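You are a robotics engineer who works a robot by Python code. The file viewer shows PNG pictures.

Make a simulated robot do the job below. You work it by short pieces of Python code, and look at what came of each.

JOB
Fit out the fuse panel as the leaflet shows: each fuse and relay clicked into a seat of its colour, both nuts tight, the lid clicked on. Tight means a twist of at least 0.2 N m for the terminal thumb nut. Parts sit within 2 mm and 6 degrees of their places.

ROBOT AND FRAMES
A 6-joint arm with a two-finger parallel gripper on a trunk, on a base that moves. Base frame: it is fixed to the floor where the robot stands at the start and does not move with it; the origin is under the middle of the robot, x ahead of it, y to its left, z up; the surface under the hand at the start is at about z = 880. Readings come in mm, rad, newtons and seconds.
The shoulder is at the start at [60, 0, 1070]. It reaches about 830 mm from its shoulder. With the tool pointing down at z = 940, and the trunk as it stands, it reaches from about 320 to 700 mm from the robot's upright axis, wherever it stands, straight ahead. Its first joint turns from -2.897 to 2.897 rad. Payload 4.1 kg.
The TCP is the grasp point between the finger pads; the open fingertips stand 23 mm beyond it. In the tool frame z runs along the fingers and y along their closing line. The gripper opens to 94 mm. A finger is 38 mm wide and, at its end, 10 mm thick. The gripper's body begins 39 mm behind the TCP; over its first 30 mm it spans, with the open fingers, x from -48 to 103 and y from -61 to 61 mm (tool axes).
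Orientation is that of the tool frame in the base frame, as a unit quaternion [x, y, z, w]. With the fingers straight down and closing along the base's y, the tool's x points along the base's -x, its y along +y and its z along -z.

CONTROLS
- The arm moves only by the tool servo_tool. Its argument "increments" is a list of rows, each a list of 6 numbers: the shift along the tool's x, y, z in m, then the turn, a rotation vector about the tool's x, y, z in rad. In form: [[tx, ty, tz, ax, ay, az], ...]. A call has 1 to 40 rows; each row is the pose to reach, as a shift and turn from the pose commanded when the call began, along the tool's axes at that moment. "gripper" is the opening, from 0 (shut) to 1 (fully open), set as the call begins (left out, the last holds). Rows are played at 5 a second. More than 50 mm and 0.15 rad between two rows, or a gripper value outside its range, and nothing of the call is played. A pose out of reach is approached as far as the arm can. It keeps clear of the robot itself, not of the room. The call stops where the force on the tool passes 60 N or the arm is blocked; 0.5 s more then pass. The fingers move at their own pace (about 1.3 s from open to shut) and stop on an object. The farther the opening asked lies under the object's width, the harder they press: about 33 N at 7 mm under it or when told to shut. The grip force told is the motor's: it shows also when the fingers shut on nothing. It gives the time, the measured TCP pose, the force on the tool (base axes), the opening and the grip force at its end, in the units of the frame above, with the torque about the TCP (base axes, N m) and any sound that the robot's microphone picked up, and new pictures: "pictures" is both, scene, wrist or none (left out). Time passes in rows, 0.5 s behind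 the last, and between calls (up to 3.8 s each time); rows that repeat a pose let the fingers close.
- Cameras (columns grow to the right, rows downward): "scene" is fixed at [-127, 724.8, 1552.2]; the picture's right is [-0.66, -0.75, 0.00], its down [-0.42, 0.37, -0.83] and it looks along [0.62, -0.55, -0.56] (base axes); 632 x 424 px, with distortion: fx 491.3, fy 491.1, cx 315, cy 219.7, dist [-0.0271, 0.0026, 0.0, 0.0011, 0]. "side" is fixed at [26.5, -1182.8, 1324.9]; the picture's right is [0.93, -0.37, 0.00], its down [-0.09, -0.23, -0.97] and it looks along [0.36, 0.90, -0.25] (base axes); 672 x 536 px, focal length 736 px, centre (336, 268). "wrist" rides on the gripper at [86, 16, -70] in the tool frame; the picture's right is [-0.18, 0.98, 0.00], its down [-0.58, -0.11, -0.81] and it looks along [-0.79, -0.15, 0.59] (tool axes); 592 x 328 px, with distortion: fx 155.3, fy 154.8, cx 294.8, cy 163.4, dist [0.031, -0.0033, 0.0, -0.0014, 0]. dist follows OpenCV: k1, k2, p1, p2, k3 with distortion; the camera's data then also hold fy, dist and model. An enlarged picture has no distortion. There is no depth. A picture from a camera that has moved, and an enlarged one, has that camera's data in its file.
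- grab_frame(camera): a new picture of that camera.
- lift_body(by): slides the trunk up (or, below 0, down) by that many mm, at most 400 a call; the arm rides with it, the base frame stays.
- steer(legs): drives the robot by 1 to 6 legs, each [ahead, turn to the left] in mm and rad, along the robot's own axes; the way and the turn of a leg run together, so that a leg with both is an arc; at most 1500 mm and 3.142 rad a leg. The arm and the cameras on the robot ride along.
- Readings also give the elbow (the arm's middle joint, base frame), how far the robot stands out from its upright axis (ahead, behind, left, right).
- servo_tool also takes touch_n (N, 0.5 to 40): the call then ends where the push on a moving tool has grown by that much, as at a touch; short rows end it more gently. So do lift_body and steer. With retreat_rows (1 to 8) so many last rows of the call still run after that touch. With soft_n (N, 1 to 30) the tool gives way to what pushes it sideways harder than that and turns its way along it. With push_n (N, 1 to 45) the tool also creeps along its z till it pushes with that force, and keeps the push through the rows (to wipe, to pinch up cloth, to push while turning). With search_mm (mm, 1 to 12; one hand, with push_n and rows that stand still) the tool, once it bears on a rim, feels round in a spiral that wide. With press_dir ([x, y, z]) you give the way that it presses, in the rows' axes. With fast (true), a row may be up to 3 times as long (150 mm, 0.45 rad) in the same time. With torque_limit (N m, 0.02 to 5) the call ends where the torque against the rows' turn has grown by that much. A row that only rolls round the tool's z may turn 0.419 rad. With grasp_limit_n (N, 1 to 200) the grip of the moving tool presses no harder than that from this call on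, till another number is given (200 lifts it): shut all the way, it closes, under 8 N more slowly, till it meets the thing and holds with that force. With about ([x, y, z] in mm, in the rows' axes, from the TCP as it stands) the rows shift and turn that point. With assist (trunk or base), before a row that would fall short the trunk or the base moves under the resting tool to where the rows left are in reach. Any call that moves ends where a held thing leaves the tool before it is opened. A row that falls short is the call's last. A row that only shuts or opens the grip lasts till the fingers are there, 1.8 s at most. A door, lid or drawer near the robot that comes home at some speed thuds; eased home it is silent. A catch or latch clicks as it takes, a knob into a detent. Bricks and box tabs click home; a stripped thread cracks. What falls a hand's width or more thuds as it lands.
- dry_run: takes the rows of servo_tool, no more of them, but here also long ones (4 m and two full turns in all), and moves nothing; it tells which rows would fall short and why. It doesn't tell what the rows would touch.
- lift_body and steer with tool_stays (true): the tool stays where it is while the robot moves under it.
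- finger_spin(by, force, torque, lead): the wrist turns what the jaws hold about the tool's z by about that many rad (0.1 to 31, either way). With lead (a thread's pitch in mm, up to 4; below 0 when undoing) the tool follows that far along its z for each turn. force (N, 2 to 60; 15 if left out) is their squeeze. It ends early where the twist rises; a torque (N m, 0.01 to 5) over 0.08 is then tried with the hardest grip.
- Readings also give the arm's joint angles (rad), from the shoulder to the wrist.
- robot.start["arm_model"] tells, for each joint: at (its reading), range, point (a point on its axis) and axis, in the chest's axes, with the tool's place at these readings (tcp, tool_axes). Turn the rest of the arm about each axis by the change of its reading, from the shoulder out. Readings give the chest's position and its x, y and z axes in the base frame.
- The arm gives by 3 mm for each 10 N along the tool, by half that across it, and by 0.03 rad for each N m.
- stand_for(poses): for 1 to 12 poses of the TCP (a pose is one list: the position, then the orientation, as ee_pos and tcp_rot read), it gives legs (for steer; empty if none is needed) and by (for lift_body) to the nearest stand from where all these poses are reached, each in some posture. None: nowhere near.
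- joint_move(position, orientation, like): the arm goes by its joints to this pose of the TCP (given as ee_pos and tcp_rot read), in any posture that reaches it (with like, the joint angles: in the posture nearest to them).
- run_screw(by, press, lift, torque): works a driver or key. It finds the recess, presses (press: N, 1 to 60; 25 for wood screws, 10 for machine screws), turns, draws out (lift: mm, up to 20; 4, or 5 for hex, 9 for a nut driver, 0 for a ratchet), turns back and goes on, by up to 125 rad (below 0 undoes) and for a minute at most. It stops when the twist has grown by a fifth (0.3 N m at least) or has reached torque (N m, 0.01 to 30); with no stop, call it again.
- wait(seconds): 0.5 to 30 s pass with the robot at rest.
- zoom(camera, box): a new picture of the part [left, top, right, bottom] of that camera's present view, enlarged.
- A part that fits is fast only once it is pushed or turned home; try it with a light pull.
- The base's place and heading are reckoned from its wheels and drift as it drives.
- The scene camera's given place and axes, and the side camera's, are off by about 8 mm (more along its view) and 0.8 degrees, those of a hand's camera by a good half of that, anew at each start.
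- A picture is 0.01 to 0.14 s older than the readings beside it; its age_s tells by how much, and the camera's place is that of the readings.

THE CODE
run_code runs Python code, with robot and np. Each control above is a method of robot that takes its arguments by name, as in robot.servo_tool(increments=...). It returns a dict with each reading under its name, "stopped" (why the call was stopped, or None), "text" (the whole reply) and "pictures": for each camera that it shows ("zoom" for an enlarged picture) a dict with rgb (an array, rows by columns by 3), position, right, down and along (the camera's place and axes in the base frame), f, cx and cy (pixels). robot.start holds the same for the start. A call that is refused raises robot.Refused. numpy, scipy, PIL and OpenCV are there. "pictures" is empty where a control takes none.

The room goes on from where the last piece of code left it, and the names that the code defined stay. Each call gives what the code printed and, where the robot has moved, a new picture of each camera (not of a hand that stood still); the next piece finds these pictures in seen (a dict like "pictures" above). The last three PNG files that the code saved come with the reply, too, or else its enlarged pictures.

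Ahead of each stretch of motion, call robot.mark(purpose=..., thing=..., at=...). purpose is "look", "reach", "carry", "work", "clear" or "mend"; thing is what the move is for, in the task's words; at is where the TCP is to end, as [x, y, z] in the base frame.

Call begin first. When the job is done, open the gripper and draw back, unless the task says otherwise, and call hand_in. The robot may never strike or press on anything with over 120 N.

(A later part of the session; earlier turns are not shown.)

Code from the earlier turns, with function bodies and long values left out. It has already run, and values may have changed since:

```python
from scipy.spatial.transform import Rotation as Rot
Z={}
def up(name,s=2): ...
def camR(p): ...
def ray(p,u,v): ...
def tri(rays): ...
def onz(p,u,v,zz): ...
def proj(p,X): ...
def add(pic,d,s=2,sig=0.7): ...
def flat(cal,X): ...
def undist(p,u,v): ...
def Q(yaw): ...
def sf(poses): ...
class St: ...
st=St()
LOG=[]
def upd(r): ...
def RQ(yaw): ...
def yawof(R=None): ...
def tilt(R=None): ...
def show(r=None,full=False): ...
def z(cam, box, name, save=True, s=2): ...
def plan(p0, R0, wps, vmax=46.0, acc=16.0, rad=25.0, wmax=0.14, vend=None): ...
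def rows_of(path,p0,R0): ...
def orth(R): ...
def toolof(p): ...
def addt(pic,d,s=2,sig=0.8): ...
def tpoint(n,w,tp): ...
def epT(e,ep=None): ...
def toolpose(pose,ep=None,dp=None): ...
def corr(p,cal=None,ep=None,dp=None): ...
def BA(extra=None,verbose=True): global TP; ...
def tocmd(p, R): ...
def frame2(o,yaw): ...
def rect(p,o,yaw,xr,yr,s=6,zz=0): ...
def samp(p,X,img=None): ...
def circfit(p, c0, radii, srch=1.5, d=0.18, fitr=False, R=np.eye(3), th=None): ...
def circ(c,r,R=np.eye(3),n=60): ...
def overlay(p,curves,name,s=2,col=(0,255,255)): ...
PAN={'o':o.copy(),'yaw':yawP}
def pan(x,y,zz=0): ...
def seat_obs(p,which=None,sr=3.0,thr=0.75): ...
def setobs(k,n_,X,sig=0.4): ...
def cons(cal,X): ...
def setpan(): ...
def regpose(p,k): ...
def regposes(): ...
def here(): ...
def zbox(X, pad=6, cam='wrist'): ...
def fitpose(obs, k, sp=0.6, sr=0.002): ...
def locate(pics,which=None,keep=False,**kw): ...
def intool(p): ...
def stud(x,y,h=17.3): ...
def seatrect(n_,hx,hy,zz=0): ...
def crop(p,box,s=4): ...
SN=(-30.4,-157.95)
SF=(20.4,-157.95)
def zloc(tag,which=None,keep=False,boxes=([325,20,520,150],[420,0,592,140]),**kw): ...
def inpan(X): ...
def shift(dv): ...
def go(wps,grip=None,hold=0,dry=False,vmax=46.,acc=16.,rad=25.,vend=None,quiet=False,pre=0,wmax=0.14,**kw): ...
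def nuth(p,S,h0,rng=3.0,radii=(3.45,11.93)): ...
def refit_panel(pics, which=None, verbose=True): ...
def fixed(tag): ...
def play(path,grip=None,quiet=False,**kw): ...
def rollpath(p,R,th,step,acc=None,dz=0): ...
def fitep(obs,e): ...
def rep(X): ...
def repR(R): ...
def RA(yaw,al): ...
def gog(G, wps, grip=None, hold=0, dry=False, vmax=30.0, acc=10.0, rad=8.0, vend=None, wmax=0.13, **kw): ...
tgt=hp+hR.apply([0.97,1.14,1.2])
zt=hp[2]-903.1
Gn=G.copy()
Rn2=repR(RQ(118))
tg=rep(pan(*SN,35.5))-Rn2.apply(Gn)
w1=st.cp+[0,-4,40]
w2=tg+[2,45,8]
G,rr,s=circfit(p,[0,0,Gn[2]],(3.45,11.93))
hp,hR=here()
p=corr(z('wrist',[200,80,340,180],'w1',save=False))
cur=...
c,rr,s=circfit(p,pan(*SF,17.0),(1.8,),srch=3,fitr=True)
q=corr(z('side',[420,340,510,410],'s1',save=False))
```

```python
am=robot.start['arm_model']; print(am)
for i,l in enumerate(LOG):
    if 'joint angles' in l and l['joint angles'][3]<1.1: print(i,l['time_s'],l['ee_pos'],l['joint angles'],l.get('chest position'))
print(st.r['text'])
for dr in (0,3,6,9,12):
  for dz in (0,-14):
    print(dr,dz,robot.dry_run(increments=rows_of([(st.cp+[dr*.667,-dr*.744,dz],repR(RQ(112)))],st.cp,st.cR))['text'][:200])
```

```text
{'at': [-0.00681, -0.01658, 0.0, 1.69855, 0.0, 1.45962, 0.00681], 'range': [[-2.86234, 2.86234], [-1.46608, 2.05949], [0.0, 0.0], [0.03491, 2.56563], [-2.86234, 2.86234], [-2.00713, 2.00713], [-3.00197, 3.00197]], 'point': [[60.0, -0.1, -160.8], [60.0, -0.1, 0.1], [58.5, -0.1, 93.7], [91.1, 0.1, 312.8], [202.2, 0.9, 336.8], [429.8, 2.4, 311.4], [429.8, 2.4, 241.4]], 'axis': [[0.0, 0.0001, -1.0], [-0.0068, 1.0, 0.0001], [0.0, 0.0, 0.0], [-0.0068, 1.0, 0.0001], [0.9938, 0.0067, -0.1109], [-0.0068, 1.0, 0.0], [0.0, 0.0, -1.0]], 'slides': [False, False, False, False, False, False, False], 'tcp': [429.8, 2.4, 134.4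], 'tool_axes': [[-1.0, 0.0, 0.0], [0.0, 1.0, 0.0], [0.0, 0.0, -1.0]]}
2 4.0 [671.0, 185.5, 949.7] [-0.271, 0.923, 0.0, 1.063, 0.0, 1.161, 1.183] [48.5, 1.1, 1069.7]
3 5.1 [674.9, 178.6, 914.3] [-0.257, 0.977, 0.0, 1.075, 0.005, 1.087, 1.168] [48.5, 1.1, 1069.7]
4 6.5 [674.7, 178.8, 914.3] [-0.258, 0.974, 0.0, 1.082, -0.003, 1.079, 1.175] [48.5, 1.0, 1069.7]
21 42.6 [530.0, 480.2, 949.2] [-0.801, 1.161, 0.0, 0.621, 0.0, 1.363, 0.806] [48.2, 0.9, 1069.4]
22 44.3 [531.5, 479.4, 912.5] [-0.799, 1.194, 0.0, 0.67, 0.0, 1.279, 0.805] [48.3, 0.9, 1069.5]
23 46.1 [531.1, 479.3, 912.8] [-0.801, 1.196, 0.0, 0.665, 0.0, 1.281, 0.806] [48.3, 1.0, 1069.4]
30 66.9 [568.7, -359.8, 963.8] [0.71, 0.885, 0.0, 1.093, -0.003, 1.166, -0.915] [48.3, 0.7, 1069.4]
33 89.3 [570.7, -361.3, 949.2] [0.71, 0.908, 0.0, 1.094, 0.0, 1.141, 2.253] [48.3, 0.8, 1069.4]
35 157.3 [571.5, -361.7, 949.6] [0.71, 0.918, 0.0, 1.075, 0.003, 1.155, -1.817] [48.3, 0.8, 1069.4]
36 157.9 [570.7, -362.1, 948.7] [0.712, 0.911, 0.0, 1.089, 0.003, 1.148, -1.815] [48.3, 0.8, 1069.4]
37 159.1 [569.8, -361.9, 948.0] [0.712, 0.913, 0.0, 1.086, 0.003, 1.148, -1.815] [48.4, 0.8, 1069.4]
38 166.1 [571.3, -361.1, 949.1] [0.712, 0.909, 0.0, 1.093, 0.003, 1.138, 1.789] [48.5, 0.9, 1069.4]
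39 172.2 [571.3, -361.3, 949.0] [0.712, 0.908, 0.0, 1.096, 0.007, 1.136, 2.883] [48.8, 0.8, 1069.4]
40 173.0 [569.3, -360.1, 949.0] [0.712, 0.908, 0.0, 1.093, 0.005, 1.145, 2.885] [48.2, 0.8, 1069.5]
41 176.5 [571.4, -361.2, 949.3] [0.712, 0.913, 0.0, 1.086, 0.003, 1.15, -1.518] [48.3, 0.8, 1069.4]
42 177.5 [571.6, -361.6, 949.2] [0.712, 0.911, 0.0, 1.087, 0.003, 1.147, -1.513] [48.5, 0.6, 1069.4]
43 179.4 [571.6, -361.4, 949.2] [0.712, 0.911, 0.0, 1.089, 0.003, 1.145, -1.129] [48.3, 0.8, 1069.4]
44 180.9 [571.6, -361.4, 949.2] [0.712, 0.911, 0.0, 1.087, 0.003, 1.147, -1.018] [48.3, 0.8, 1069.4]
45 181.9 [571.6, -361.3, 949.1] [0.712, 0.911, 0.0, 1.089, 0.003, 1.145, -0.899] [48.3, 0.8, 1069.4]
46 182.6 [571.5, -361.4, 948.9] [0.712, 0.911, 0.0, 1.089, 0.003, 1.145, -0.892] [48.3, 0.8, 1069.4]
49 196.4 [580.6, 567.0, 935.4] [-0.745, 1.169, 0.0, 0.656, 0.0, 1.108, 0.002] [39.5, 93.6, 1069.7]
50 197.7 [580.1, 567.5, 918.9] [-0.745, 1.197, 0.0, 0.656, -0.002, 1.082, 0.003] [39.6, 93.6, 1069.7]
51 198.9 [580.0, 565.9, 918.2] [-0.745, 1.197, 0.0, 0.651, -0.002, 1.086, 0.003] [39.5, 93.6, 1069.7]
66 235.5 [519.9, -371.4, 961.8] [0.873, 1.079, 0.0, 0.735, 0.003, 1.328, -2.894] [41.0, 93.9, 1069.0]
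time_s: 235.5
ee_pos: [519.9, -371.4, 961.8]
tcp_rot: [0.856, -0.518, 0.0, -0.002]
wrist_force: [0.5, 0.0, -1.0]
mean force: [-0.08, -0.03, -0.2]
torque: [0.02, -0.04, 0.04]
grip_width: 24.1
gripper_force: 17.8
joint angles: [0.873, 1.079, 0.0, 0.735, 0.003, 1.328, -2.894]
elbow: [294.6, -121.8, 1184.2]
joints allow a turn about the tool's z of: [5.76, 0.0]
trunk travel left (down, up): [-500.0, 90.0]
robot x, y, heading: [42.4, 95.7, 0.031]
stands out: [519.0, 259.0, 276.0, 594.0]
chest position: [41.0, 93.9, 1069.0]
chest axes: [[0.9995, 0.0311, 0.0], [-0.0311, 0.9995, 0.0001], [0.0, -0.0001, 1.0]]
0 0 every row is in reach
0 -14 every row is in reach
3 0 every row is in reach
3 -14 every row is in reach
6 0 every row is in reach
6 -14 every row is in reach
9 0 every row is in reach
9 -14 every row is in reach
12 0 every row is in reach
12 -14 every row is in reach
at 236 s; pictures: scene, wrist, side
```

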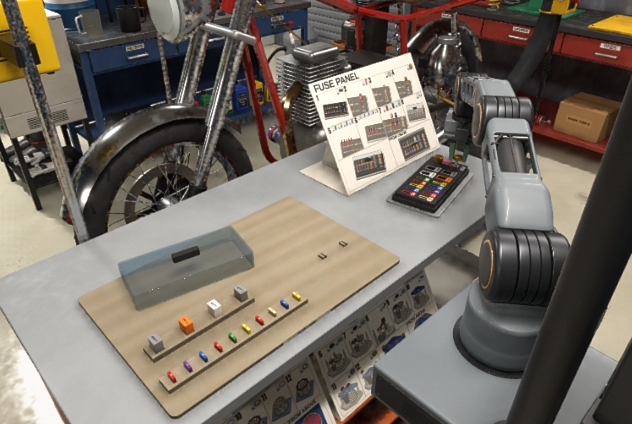

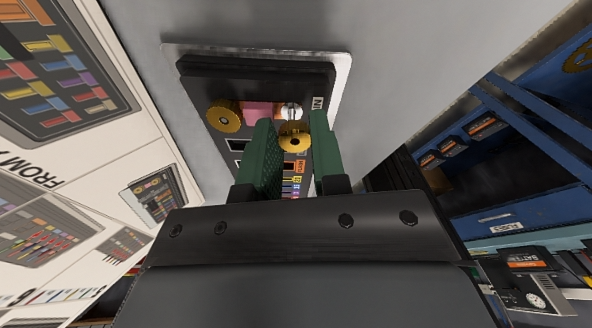

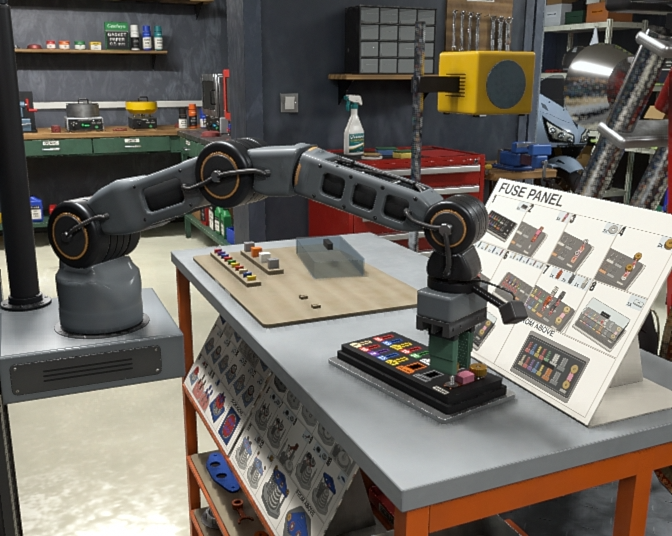

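```python
robot.mark(purpose='carry',thing='second thumb nut',at=[float(v) for v in rep(pan(*SN,37.2))])
go([(st.cp+[0,0,-2.5],repR(RQ(113.5)))],vmax=14,acc=7,hold=2)
def nutoff(tag):
    # held nut against the near stud, from the tight far nut and the near stud in the wrist picture
    hp,hR=here(); N=inpan(hp+hR.apply(G))
    p=corr(z('wrist',zbox([pan(*SF,17)+d for d in ([14,14,0],[-14,-14,0],[14,-14,0],[-14,14,0])]+[pan(*SN,0)+d for d in ([14,14,0],[-14,-14,0],[14,-14,0],[-14,14,0])]+[hp+hR.apply(G)],8),tag,save=False))
    c,rr,s=circfit(p,pan(*SF,17.35),(3.45,11.93),srch=3); d=inpan(c)[:2]-SF
    print('nut in panel',N.round(2),'SF seen off',d.round(2),s,'=> nut-stud',(N[:2]-SN-d).round(2))
    overlay(p,stud(SN[0]+d[0],SN[1]+d[1])+[circ(c,11.93),circ(c,3.45),circ(hp+hR.apply(G),11.93)],'a')
    return N,d
N,d=nutoff('w2')
```

```text
t 236.8 p [518.9, -371.8, 960.6] yaw 113.26 tilt [0.03 0.25] F [0.0, 0.1, -1.0] T [-0.02, 0.01, -0.02] w 24.1 gf 17.3 stop None {'mean force': [-0.08, 0.42, -0.26], "joints allow a turn about the tool's z of": [5.76, -0.175]}
   meas-cmd [-2.72  1.72 -0.14] [ 0.25 -0.03 -0.32]
nut in panel [ -33.41 -155.14   32.46] SF seen off [0.26 0.68] 7.006302060494264 => nut-stud [-3.28  2.12]
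at 237 s; pictures: scene, wrist, side, a.png
```

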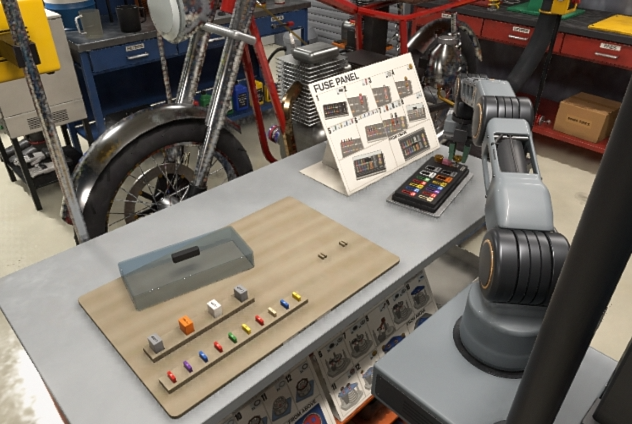

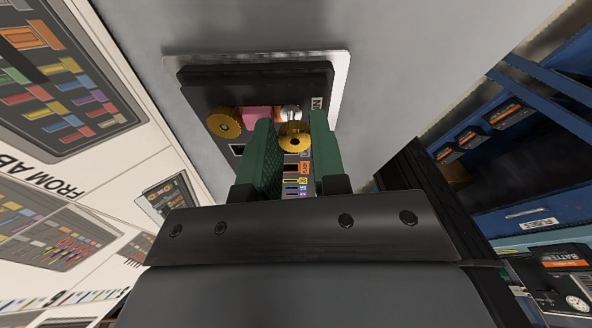

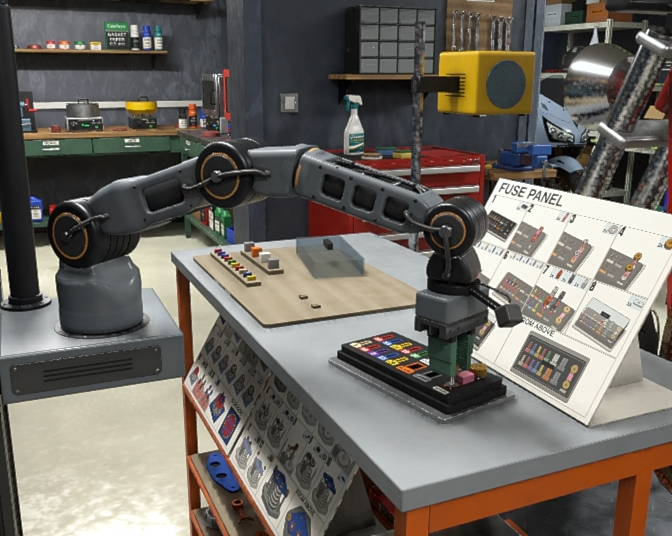

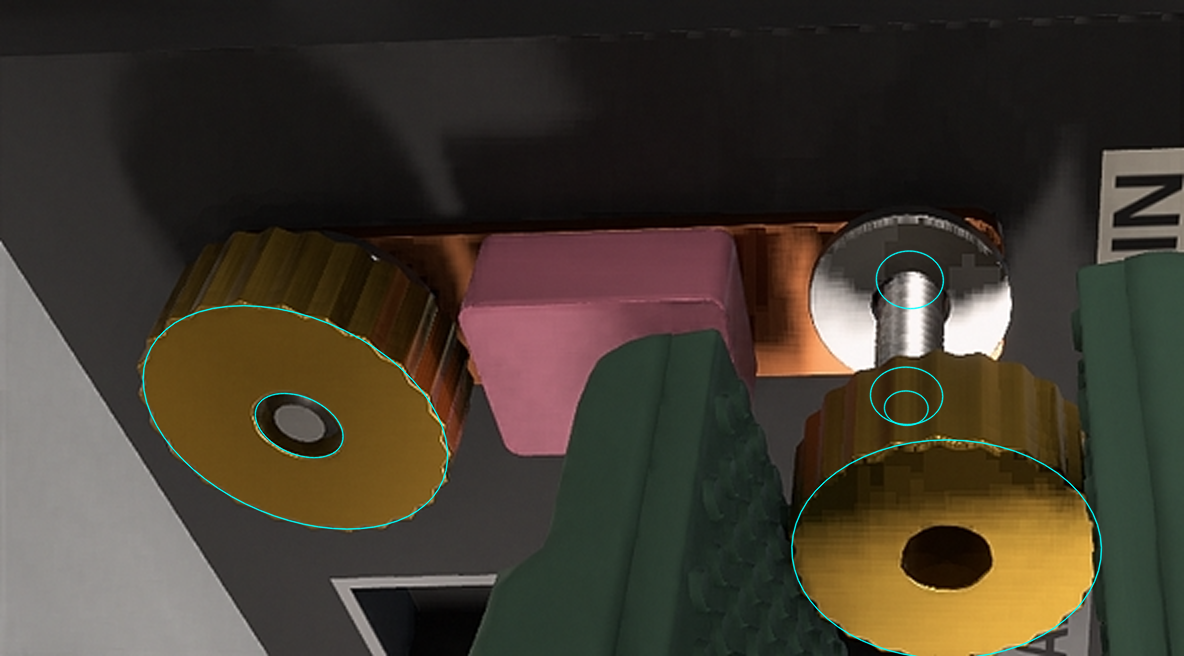

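```python
Rp=Rot.from_euler('z',PAN['yaw'],degrees=True)
c1=shift(Rp.apply([3.25,-2.3,0]))
robot.mark(purpose='carry',thing='second thumb nut',at=[float(v) for v in rep(pan(*SN,37.8))])
path=[(st.cp*.4+c1*.6,st.cR),(c1,st.cR),(c1+[0,0,-0.7],st.cR)]+[(c1+[0,0,-h],st.cR) for h in (2,4,6.5,8.8,10.2,10.2)]
play(path,touch_n=6)
N,d=nutoff('w3')
p=intool(Z['w3']); print(circfit(p,[0,0,Gn[2]],(3.45,11.93)))
z('side',[420,340,510,410],'b')
```

```text
t 238.9 p [523.2, -374.0, 950.0] yaw 113.26 tilt [0.03 0.25] F [0.1, -0.5, -1.1] T [0.01, -0.01, -0.01] w 24.1 gf 18.0 stop None {"joints allow a turn about the tool's z of": [5.76, -0.175]}
   q6 -2.817
nut in panel [ -29.13 -158.88   21.92] SF seen off [ 1.28 -1.02] 7.1431406382491005 => nut-stud [-0.01  0.08]
(array([ 0.7217,  0.1671, 15.5239]), [3.45, 11.93], np.float64(9.434530036459307))
at 239 s; pictures: scene, wrist, side, a.png, b.png
```

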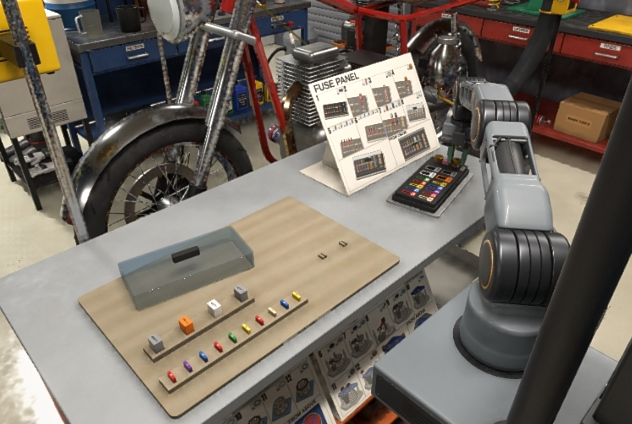

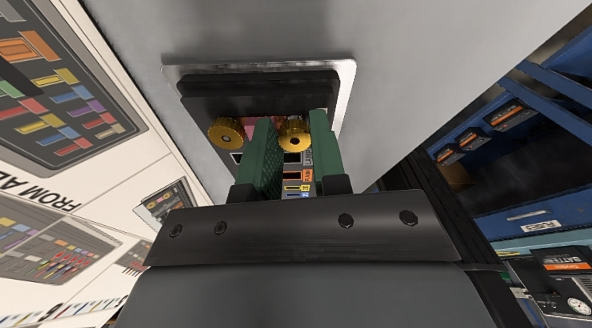

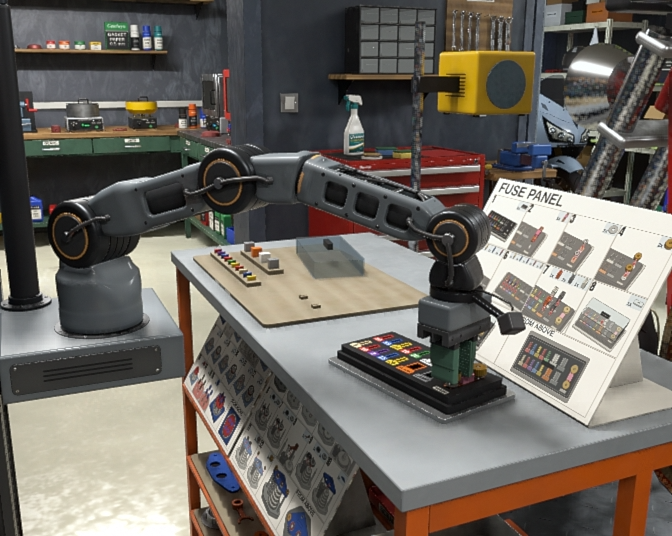

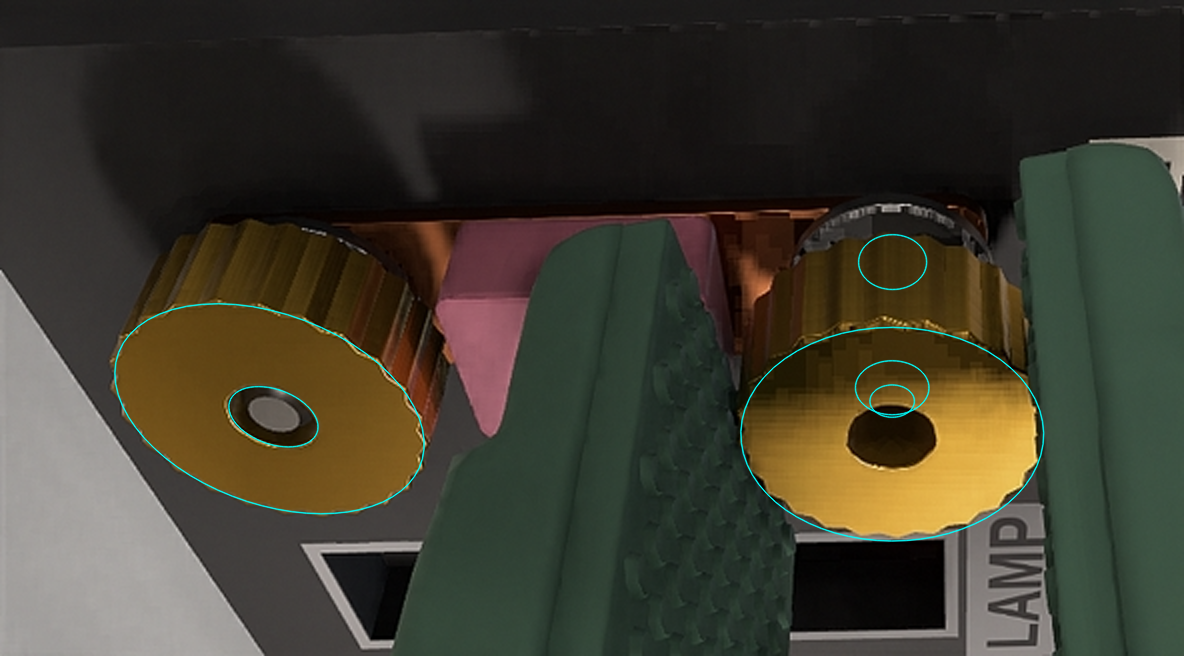

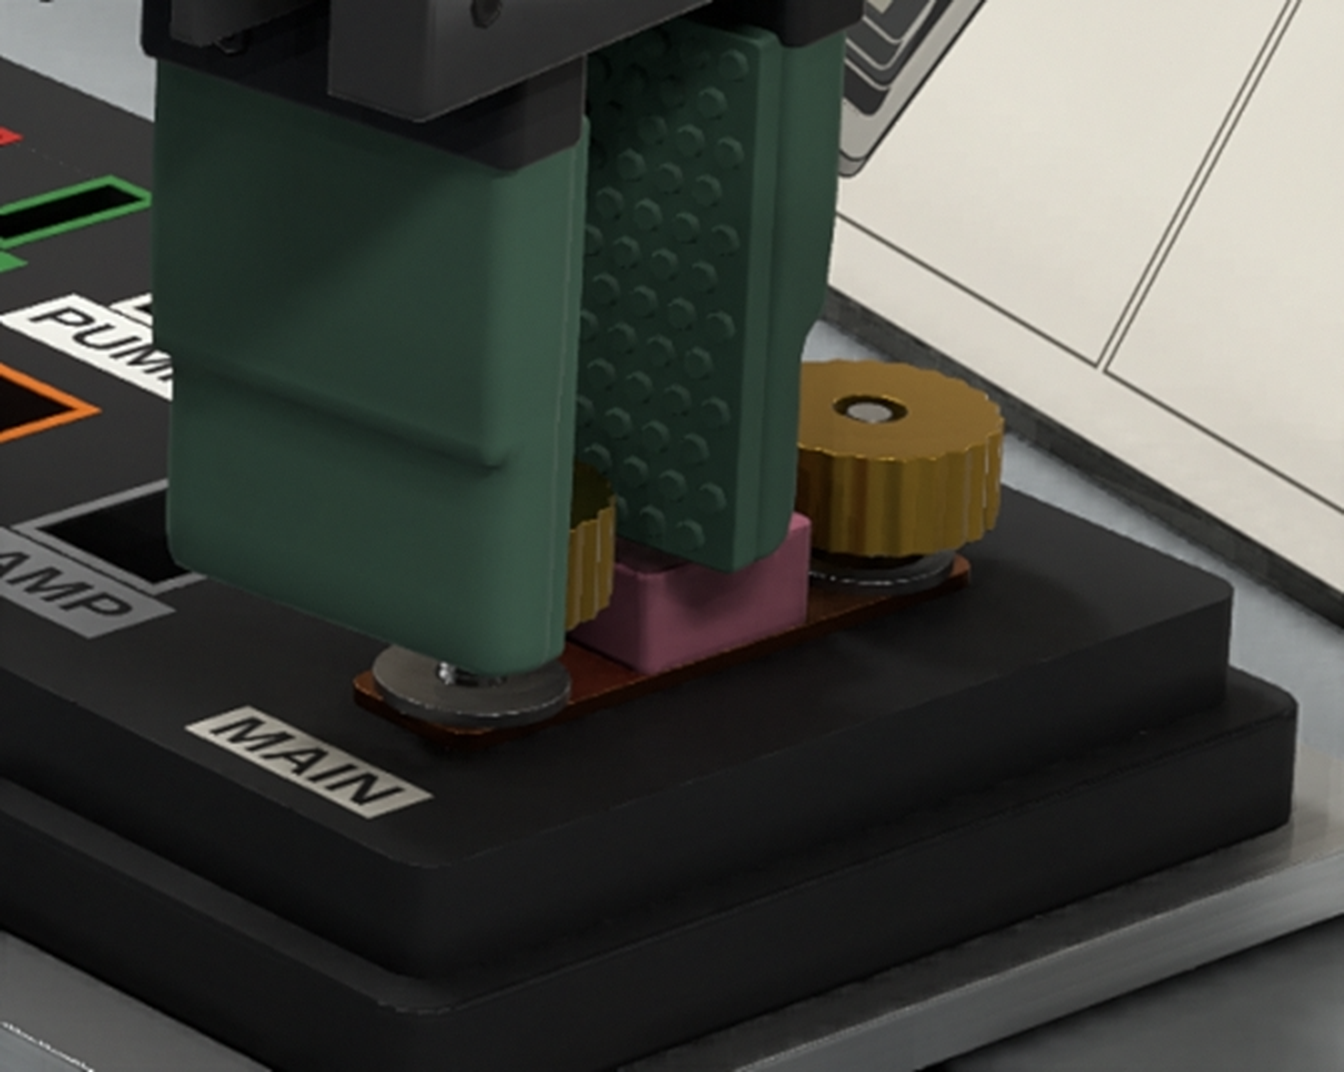

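```python
robot.mark(purpose='work',thing='second thumb nut',at=[float(v) for v in st.p+[0,0,-1]])
try:
    play(rollpath(st.cp,st.cR,5.6,0.36,acc=0.12,dz=-0.9),torque_limit=0.15)
except robot.Refused as e: print(e)
def nutstate(tag,h0):
    hp,hR=here()
    p=corr(z('wrist',[235,80,355,166],tag,save=False))
    q=corr(z('side',[425,355,495,410],tag+'s',save=False))
    print('tcp in panel',inpan(hp).round(2),'tips %.2f'%(inpan(hp)[2]-23.1),'h wrist',nuth(p,SN,h0),'h side',nuth(q,SN,h0))
    return p,q
p,q=nutstate('n1',20.5)
up('n1'); up('n1s')
```

```text
t 243.1 p [523.1, -373.3, 947.6] yaw 152.71 tilt [0.17 0.2 ] F [0.5, 0.2, 0.4] T [0.01, 0.01, 0.01] w 24.1 gf 17.6 stop None {"joints allow a turn about the tool's z of": [0.175, -5.76]}
   q6 2.779
tcp in panel [ -29.3  -157.42   35.92] tips 12.82 h wrist (np.float64(19.350000000000026), np.float64(3.324282480958975)) h side (np.float64(23.300000000000082), np.float64(1.6670393973804687))
at 243 s; pictures: scene, wrist, side, n1.png, n1s.png
```

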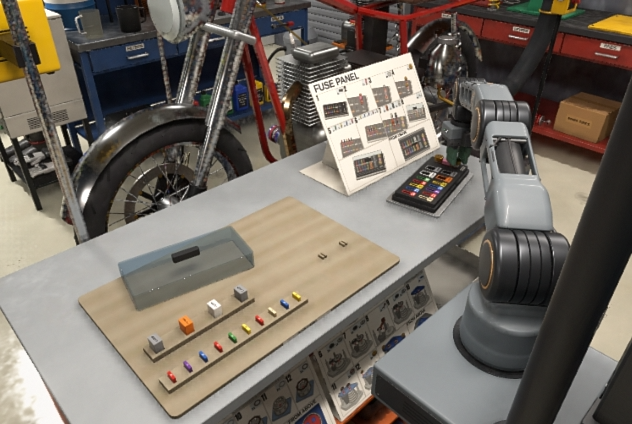

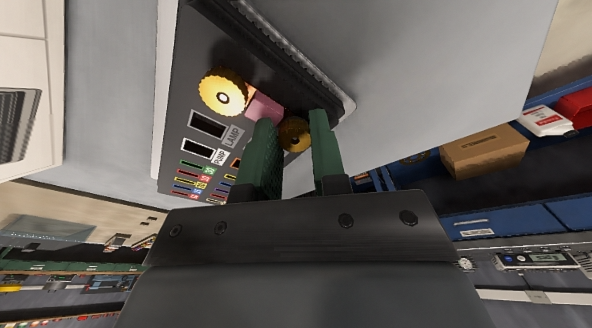

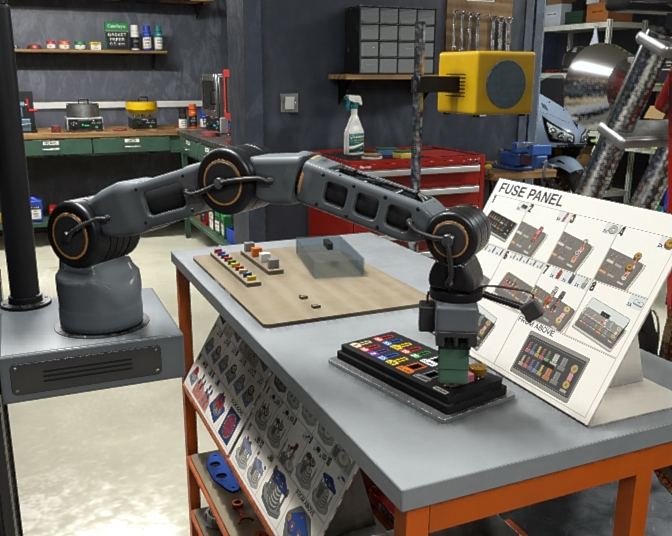

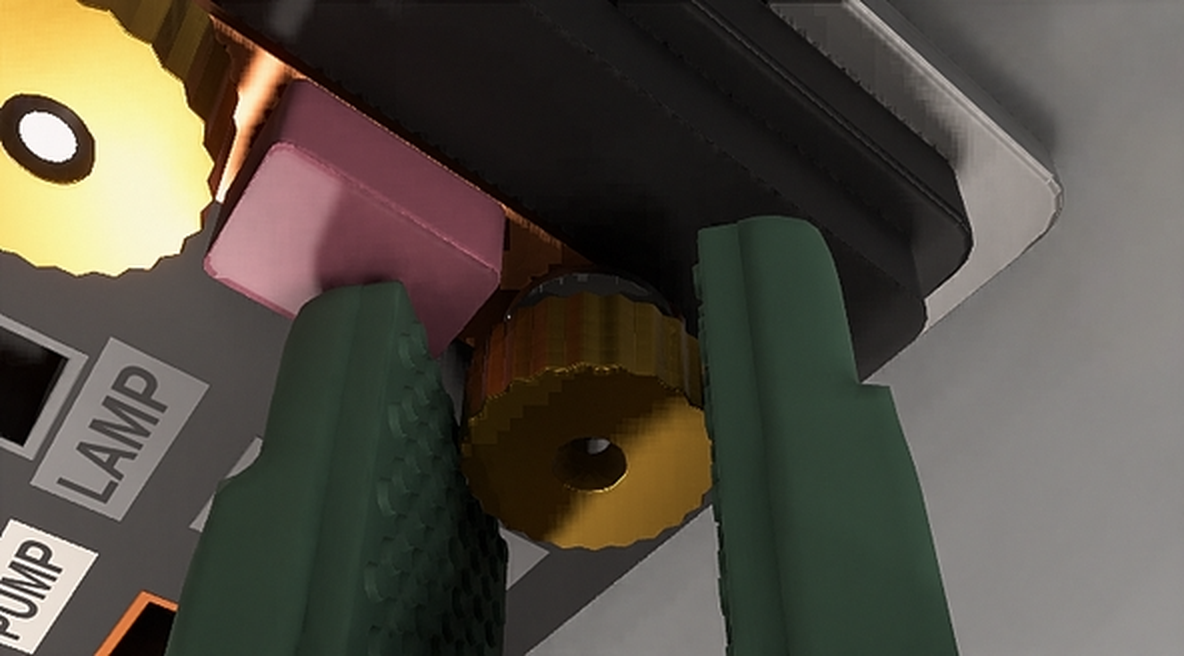

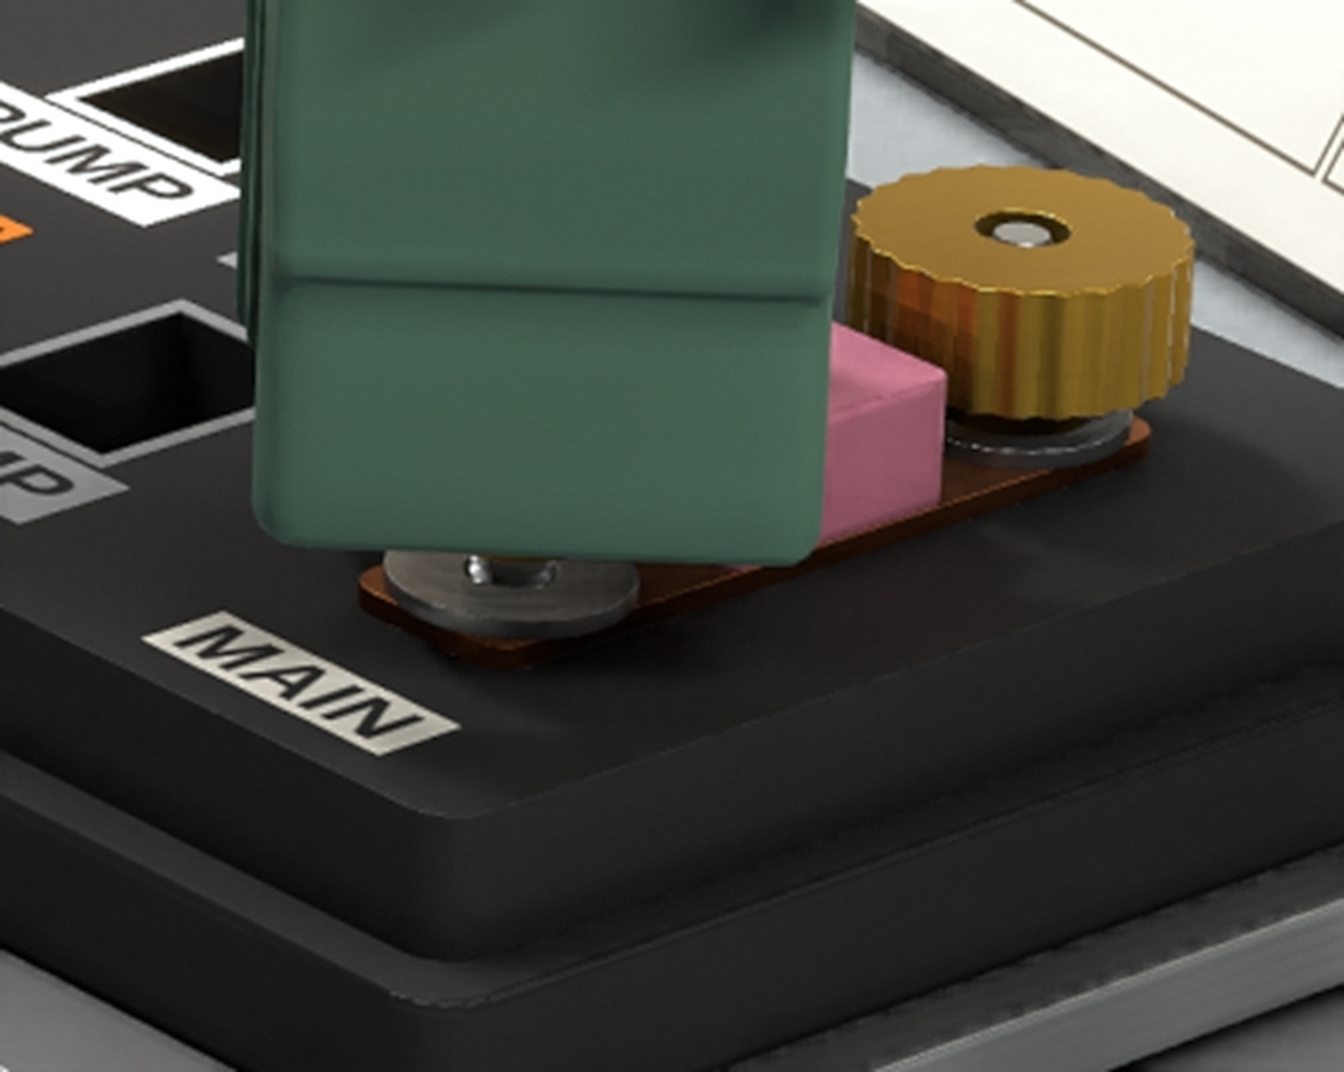

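```python
def windback(th=5.6,dz=1.0,d=(0,0,0)):
    path=rollpath(st.cp,st.cR,-th,0.40,acc=0.16,dz=dz); n=len(path)
    path=[(p+np.array(d)*(i+1)/n,R) for i,(p,R) in enumerate(path)]
    play([(st.cp,st.cR)]+path,grip=32)
def stroke(th=5.6,dz=-0.9,step=0.36,tl=0.15,d=(0,0,0),gl=24):
    c=st.cp+np.array(d,float)
    play([(st.cp,st.cR)]+[(c,st.cR)]+rollpath(c,st.cR,th,step,acc=step/3,dz=dz),grip=0,torque_limit=tl,grasp_limit_n=gl)
windback()
def nutc(tag,h):
    hp,hR=here(); p=intool(z('wrist',[235,80,355,166],tag,save=False)); zt=inpan(hp)[2]-h
    g,rr,s=circfit(p,[0,0,zt],(3.45,11.93),srch=2.5); print('nut in tool',g.round(2),s,'tips %.2f'%(inpan(hp)[2]-23.1),'tcp',inpan(hp).round(2))
    overlay(p,[circ(g,3.45),circ(g,11.93)],'a'); return g
g=nutc('n2',20.45)
q=corr(z('side',[425,355,495,410],'b')); print(nuth(q,SN,20.4))
```

```text
t 247.6 p [522.8, -373.0, 947.5] yaw 113.41 tilt [0.03 0.25] F [-0.2, 0.0, 0.3] T [-0.01, 0.0, 0.02] w 32.2 gf 0.0 stop None {"joints allow a turn about the tool's z of": [5.76, -0.175]}
   q6 -2.819
nut in tool [ 0.66 -0.02 15.9 ] 9.051405294152556 tips 13.25 tcp [ -29.8  -157.42   36.35]
(np.float64(20.500000000000043), np.float64(2.1936782189514834))
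at 248 s; pictures: scene, wrist, side, a.png, b.png
```

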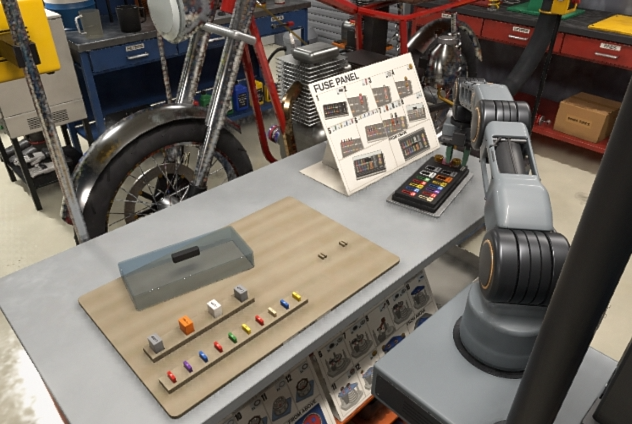

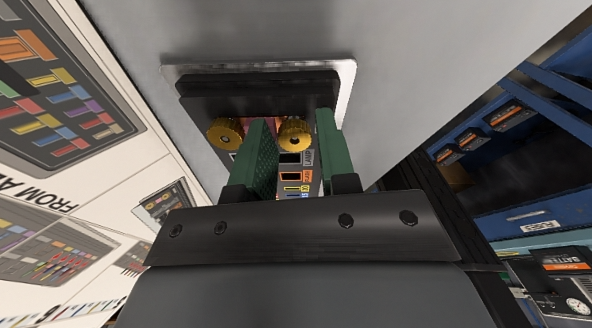

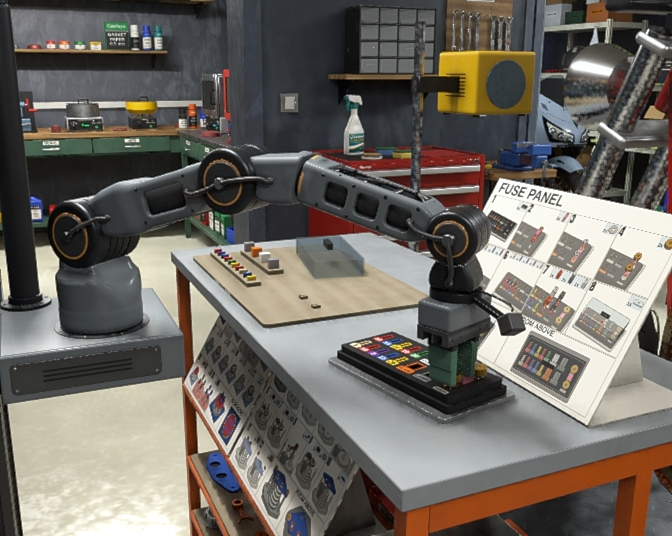

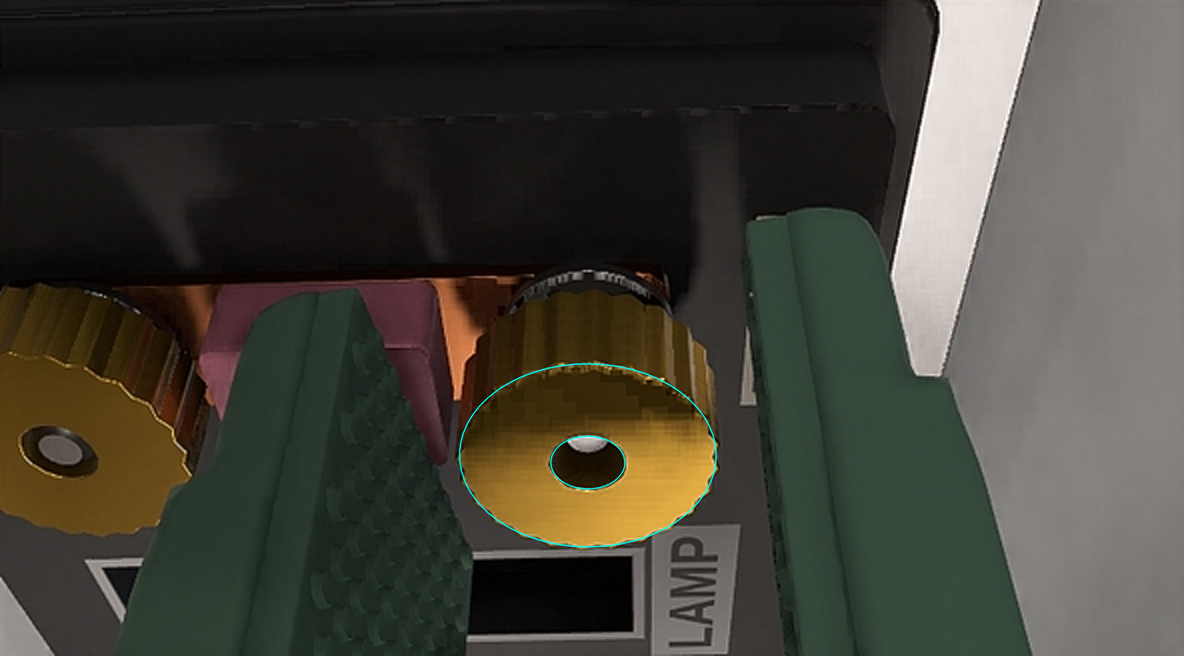

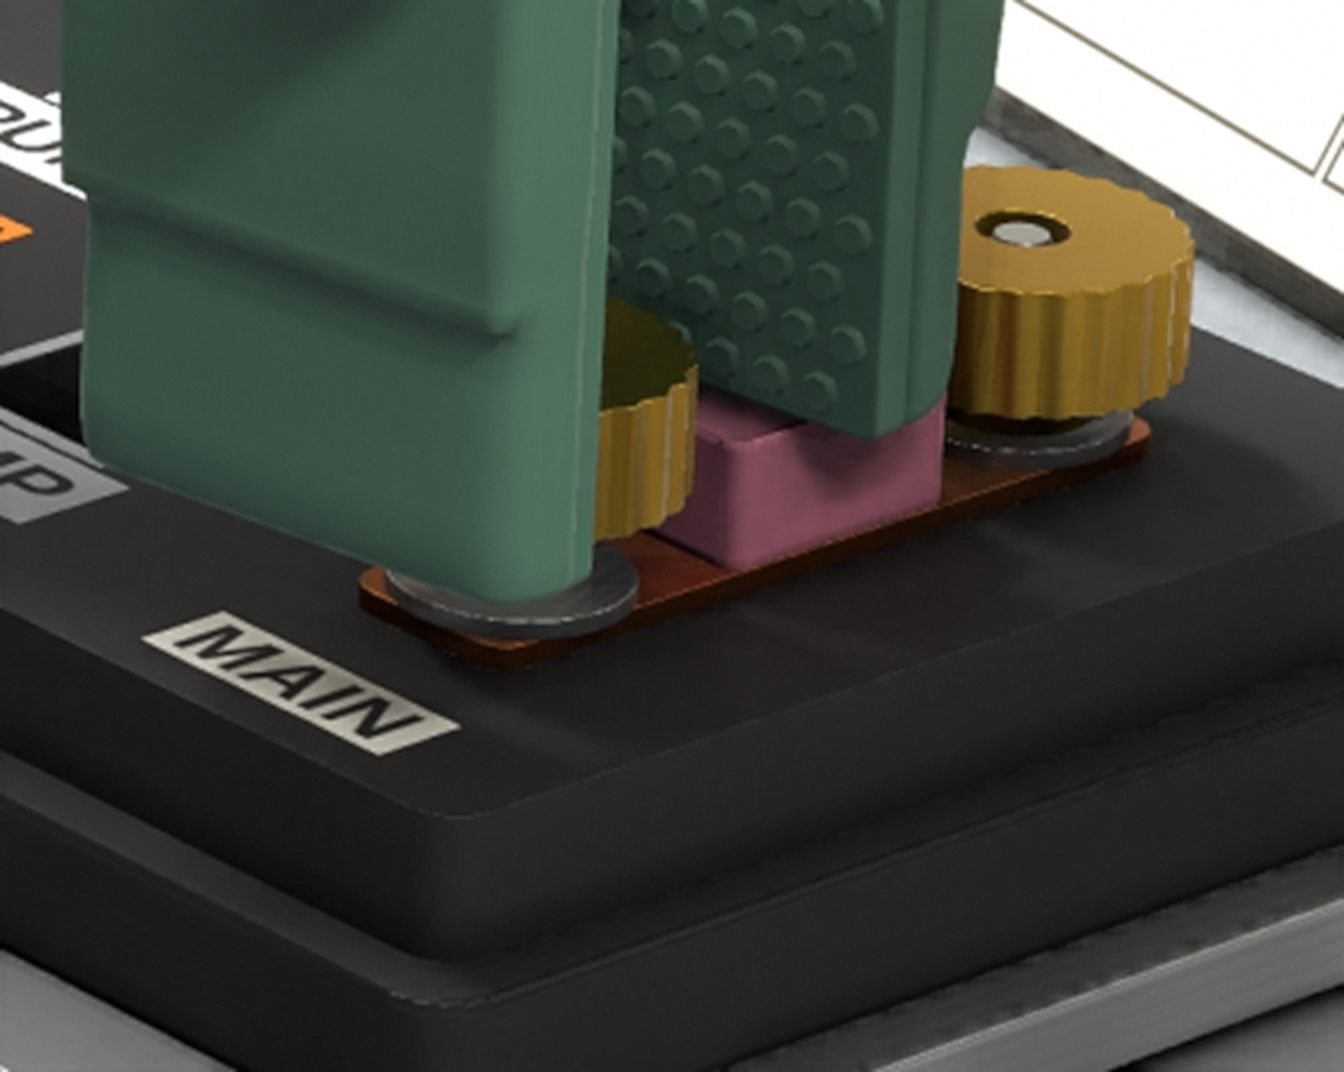

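```python
for k in range(2):
    stroke(dz=-0.6)
    if st.r['stopped'] or st.w<22 or np.abs(st.F).max()>7: break
    windback(dz=0.75)
    g=nutc('n3',19.6-0.89*k)
q=corr(z('side',[425,355,495,410],'b')); print(nuth(q,SN,18.7))
```

```text
t 253.9 p [523.6, -373.3, 948.8] yaw 152.34 tilt [0.25 0.06] F [-0.2, 1.3, -0.4] T [0.01, -0.01, -0.02] w 23.9 gf 19.5 stop None {"joints allow a turn about the tool's z of": [0.175, -5.76]}
   q6 2.784
t 258.5 p [523.4, -372.8, 950.7] yaw 113.26 tilt [ 0.19 -0.13] F [-0.9, 0.1, -0.1] T [0.02, 0.04, 0.02] w 32.0 gf 0.1 stop None {"joints allow a turn about the tool's z of": [5.76, -0.175]}
   q6 -2.815
nut in tool [ 1.23  0.28 18.85] 9.21476804455384 tips 15.35 tcp [ -29.54 -156.52   38.45]
t 263.7 p [521.9, -373.4, 948.5] yaw 152.46 tilt [-0.2   0.17] F [-1.3, -1.1, -0.2] T [-0.01, 0.0, 0.03] w 23.8 gf 22.4 stop None {"joints allow a turn about the tool's z of": [0.175, -5.76]}
   q6 2.786
t 268.9 p [523.0, -373.7, 949.9] yaw 113.26 tilt [-0.16 -0.03] F [0.7, -0.1, -0.2] T [-0.02, -0.01, 0.0] w 31.4 gf 0.0 stop None {"joints allow a turn about the tool's z of": [5.76, -0.175]}
   q6 -2.813
nut in tool [-0.09  0.89 19.46] 9.284478768945501 tips 15.07 tcp [ -29.34 -158.1    38.17]
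(np.float64(18.700000000000042), np.float64(2.1525935549627953))
at 269 s; pictures: scene, wrist, side, a.png, b.png
```

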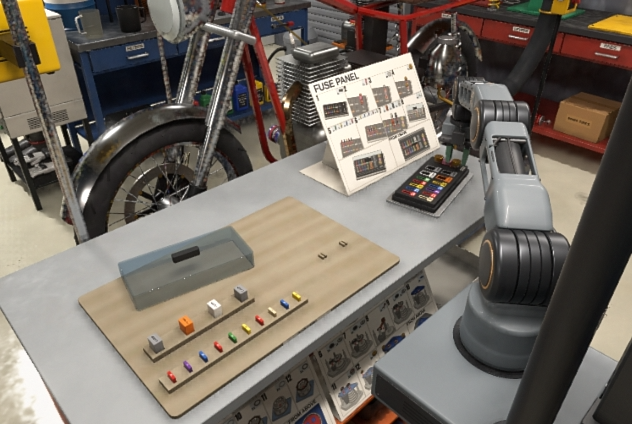

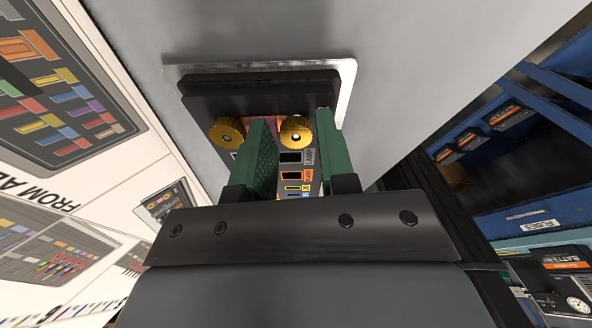

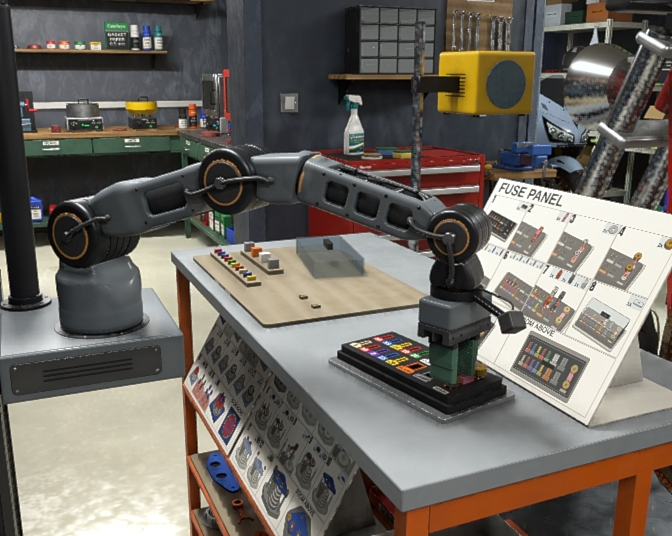

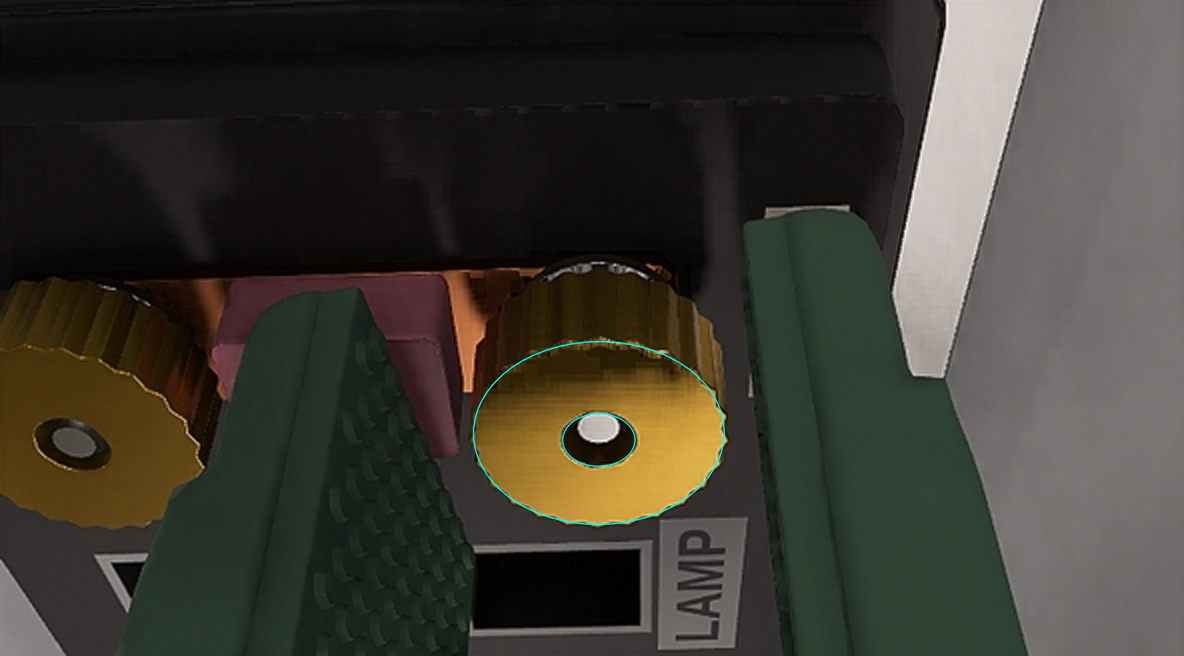

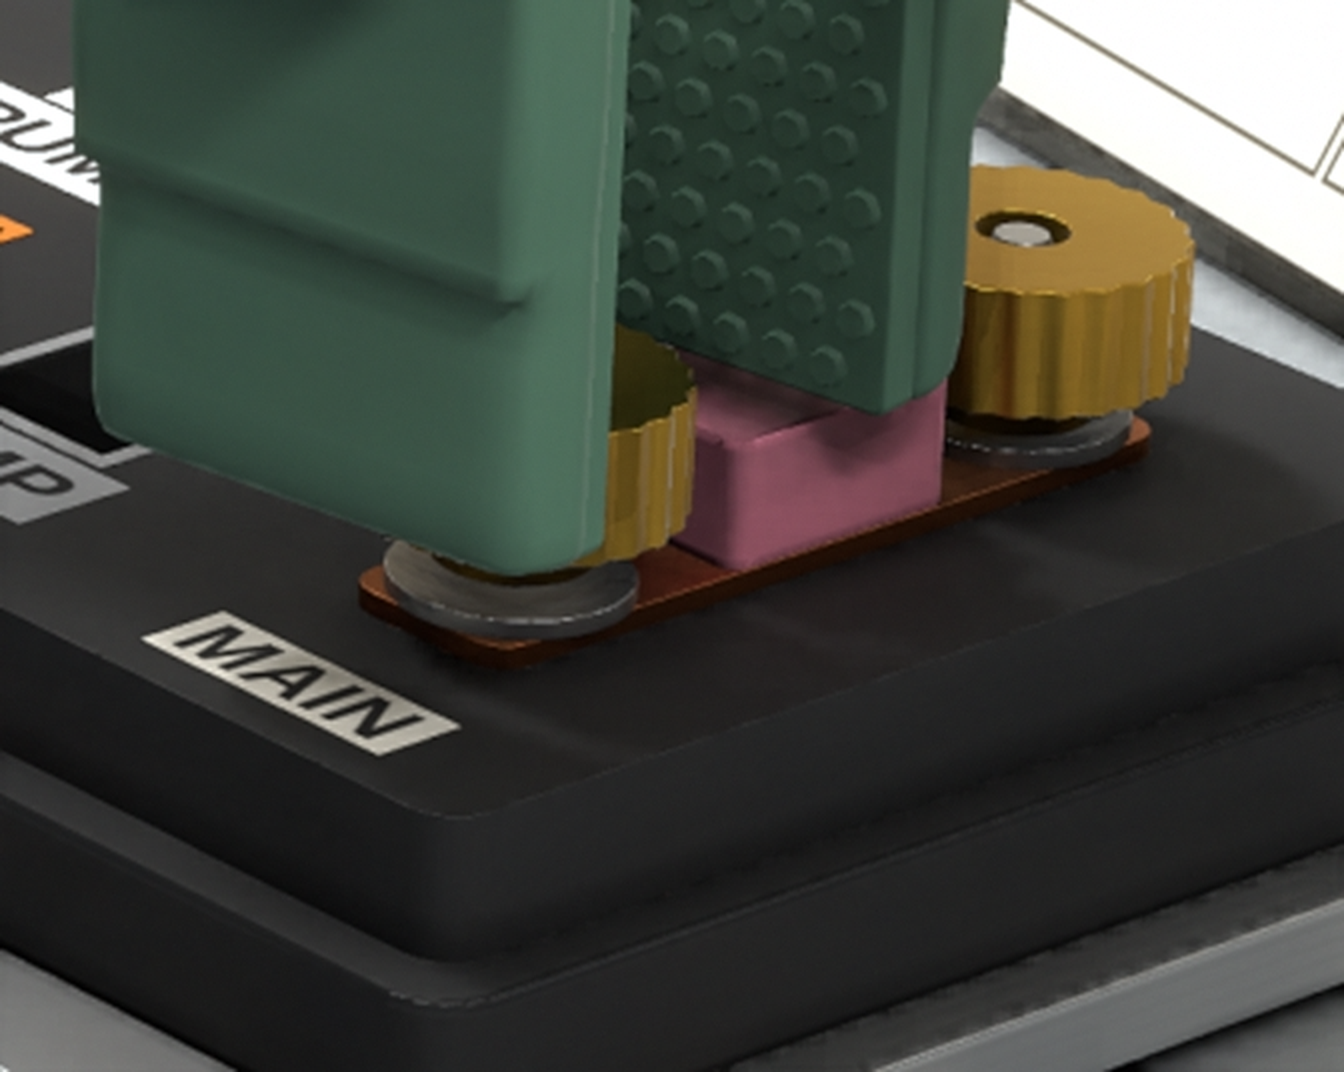

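```python
stroke(dz=-0.6,d=(-0.6,-0.3,-0.6))
if not st.r['stopped']:
    windback(th=4.5,dz=0.2)
g=nutc('n4',17.8)
q=corr(z('side',[425,355,495,410],'b')); print(nuth(q,SN,17.8,rng=1.5))
```

```text
t 274.3 p [521.8, -373.2, 948.8] yaw 152.46 tilt [ 0. -0.] F [1.2, 1.1, 2.3] T [0.03, 0.02, 0.01] w 23.7 gf 18.1 stop None {"joints allow a turn about the tool's z of": [0.175, -5.76]}
   q6 2.786
t 278.2 p [522.3, -374.1, 948.6] yaw 50.41 tilt [0.26 0.25] F [0.4, 0.7, -0.9] T [-0.01, 0.02, 0.0] w 31.2 gf 0.1 stop None {"joints allow a turn about the tool's z of": [4.712, -1.222]}
   q6 -1.723
nut in tool [-0.38  0.35 18.7 ] 6.044321661378859 tips 13.40 tcp [ -30.44 -158.25   36.5 ]
(np.float64(17.70000000000002), np.float64(6.067071573997932))
at 278 s; pictures: scene, wrist, side, a.png, b.png
```

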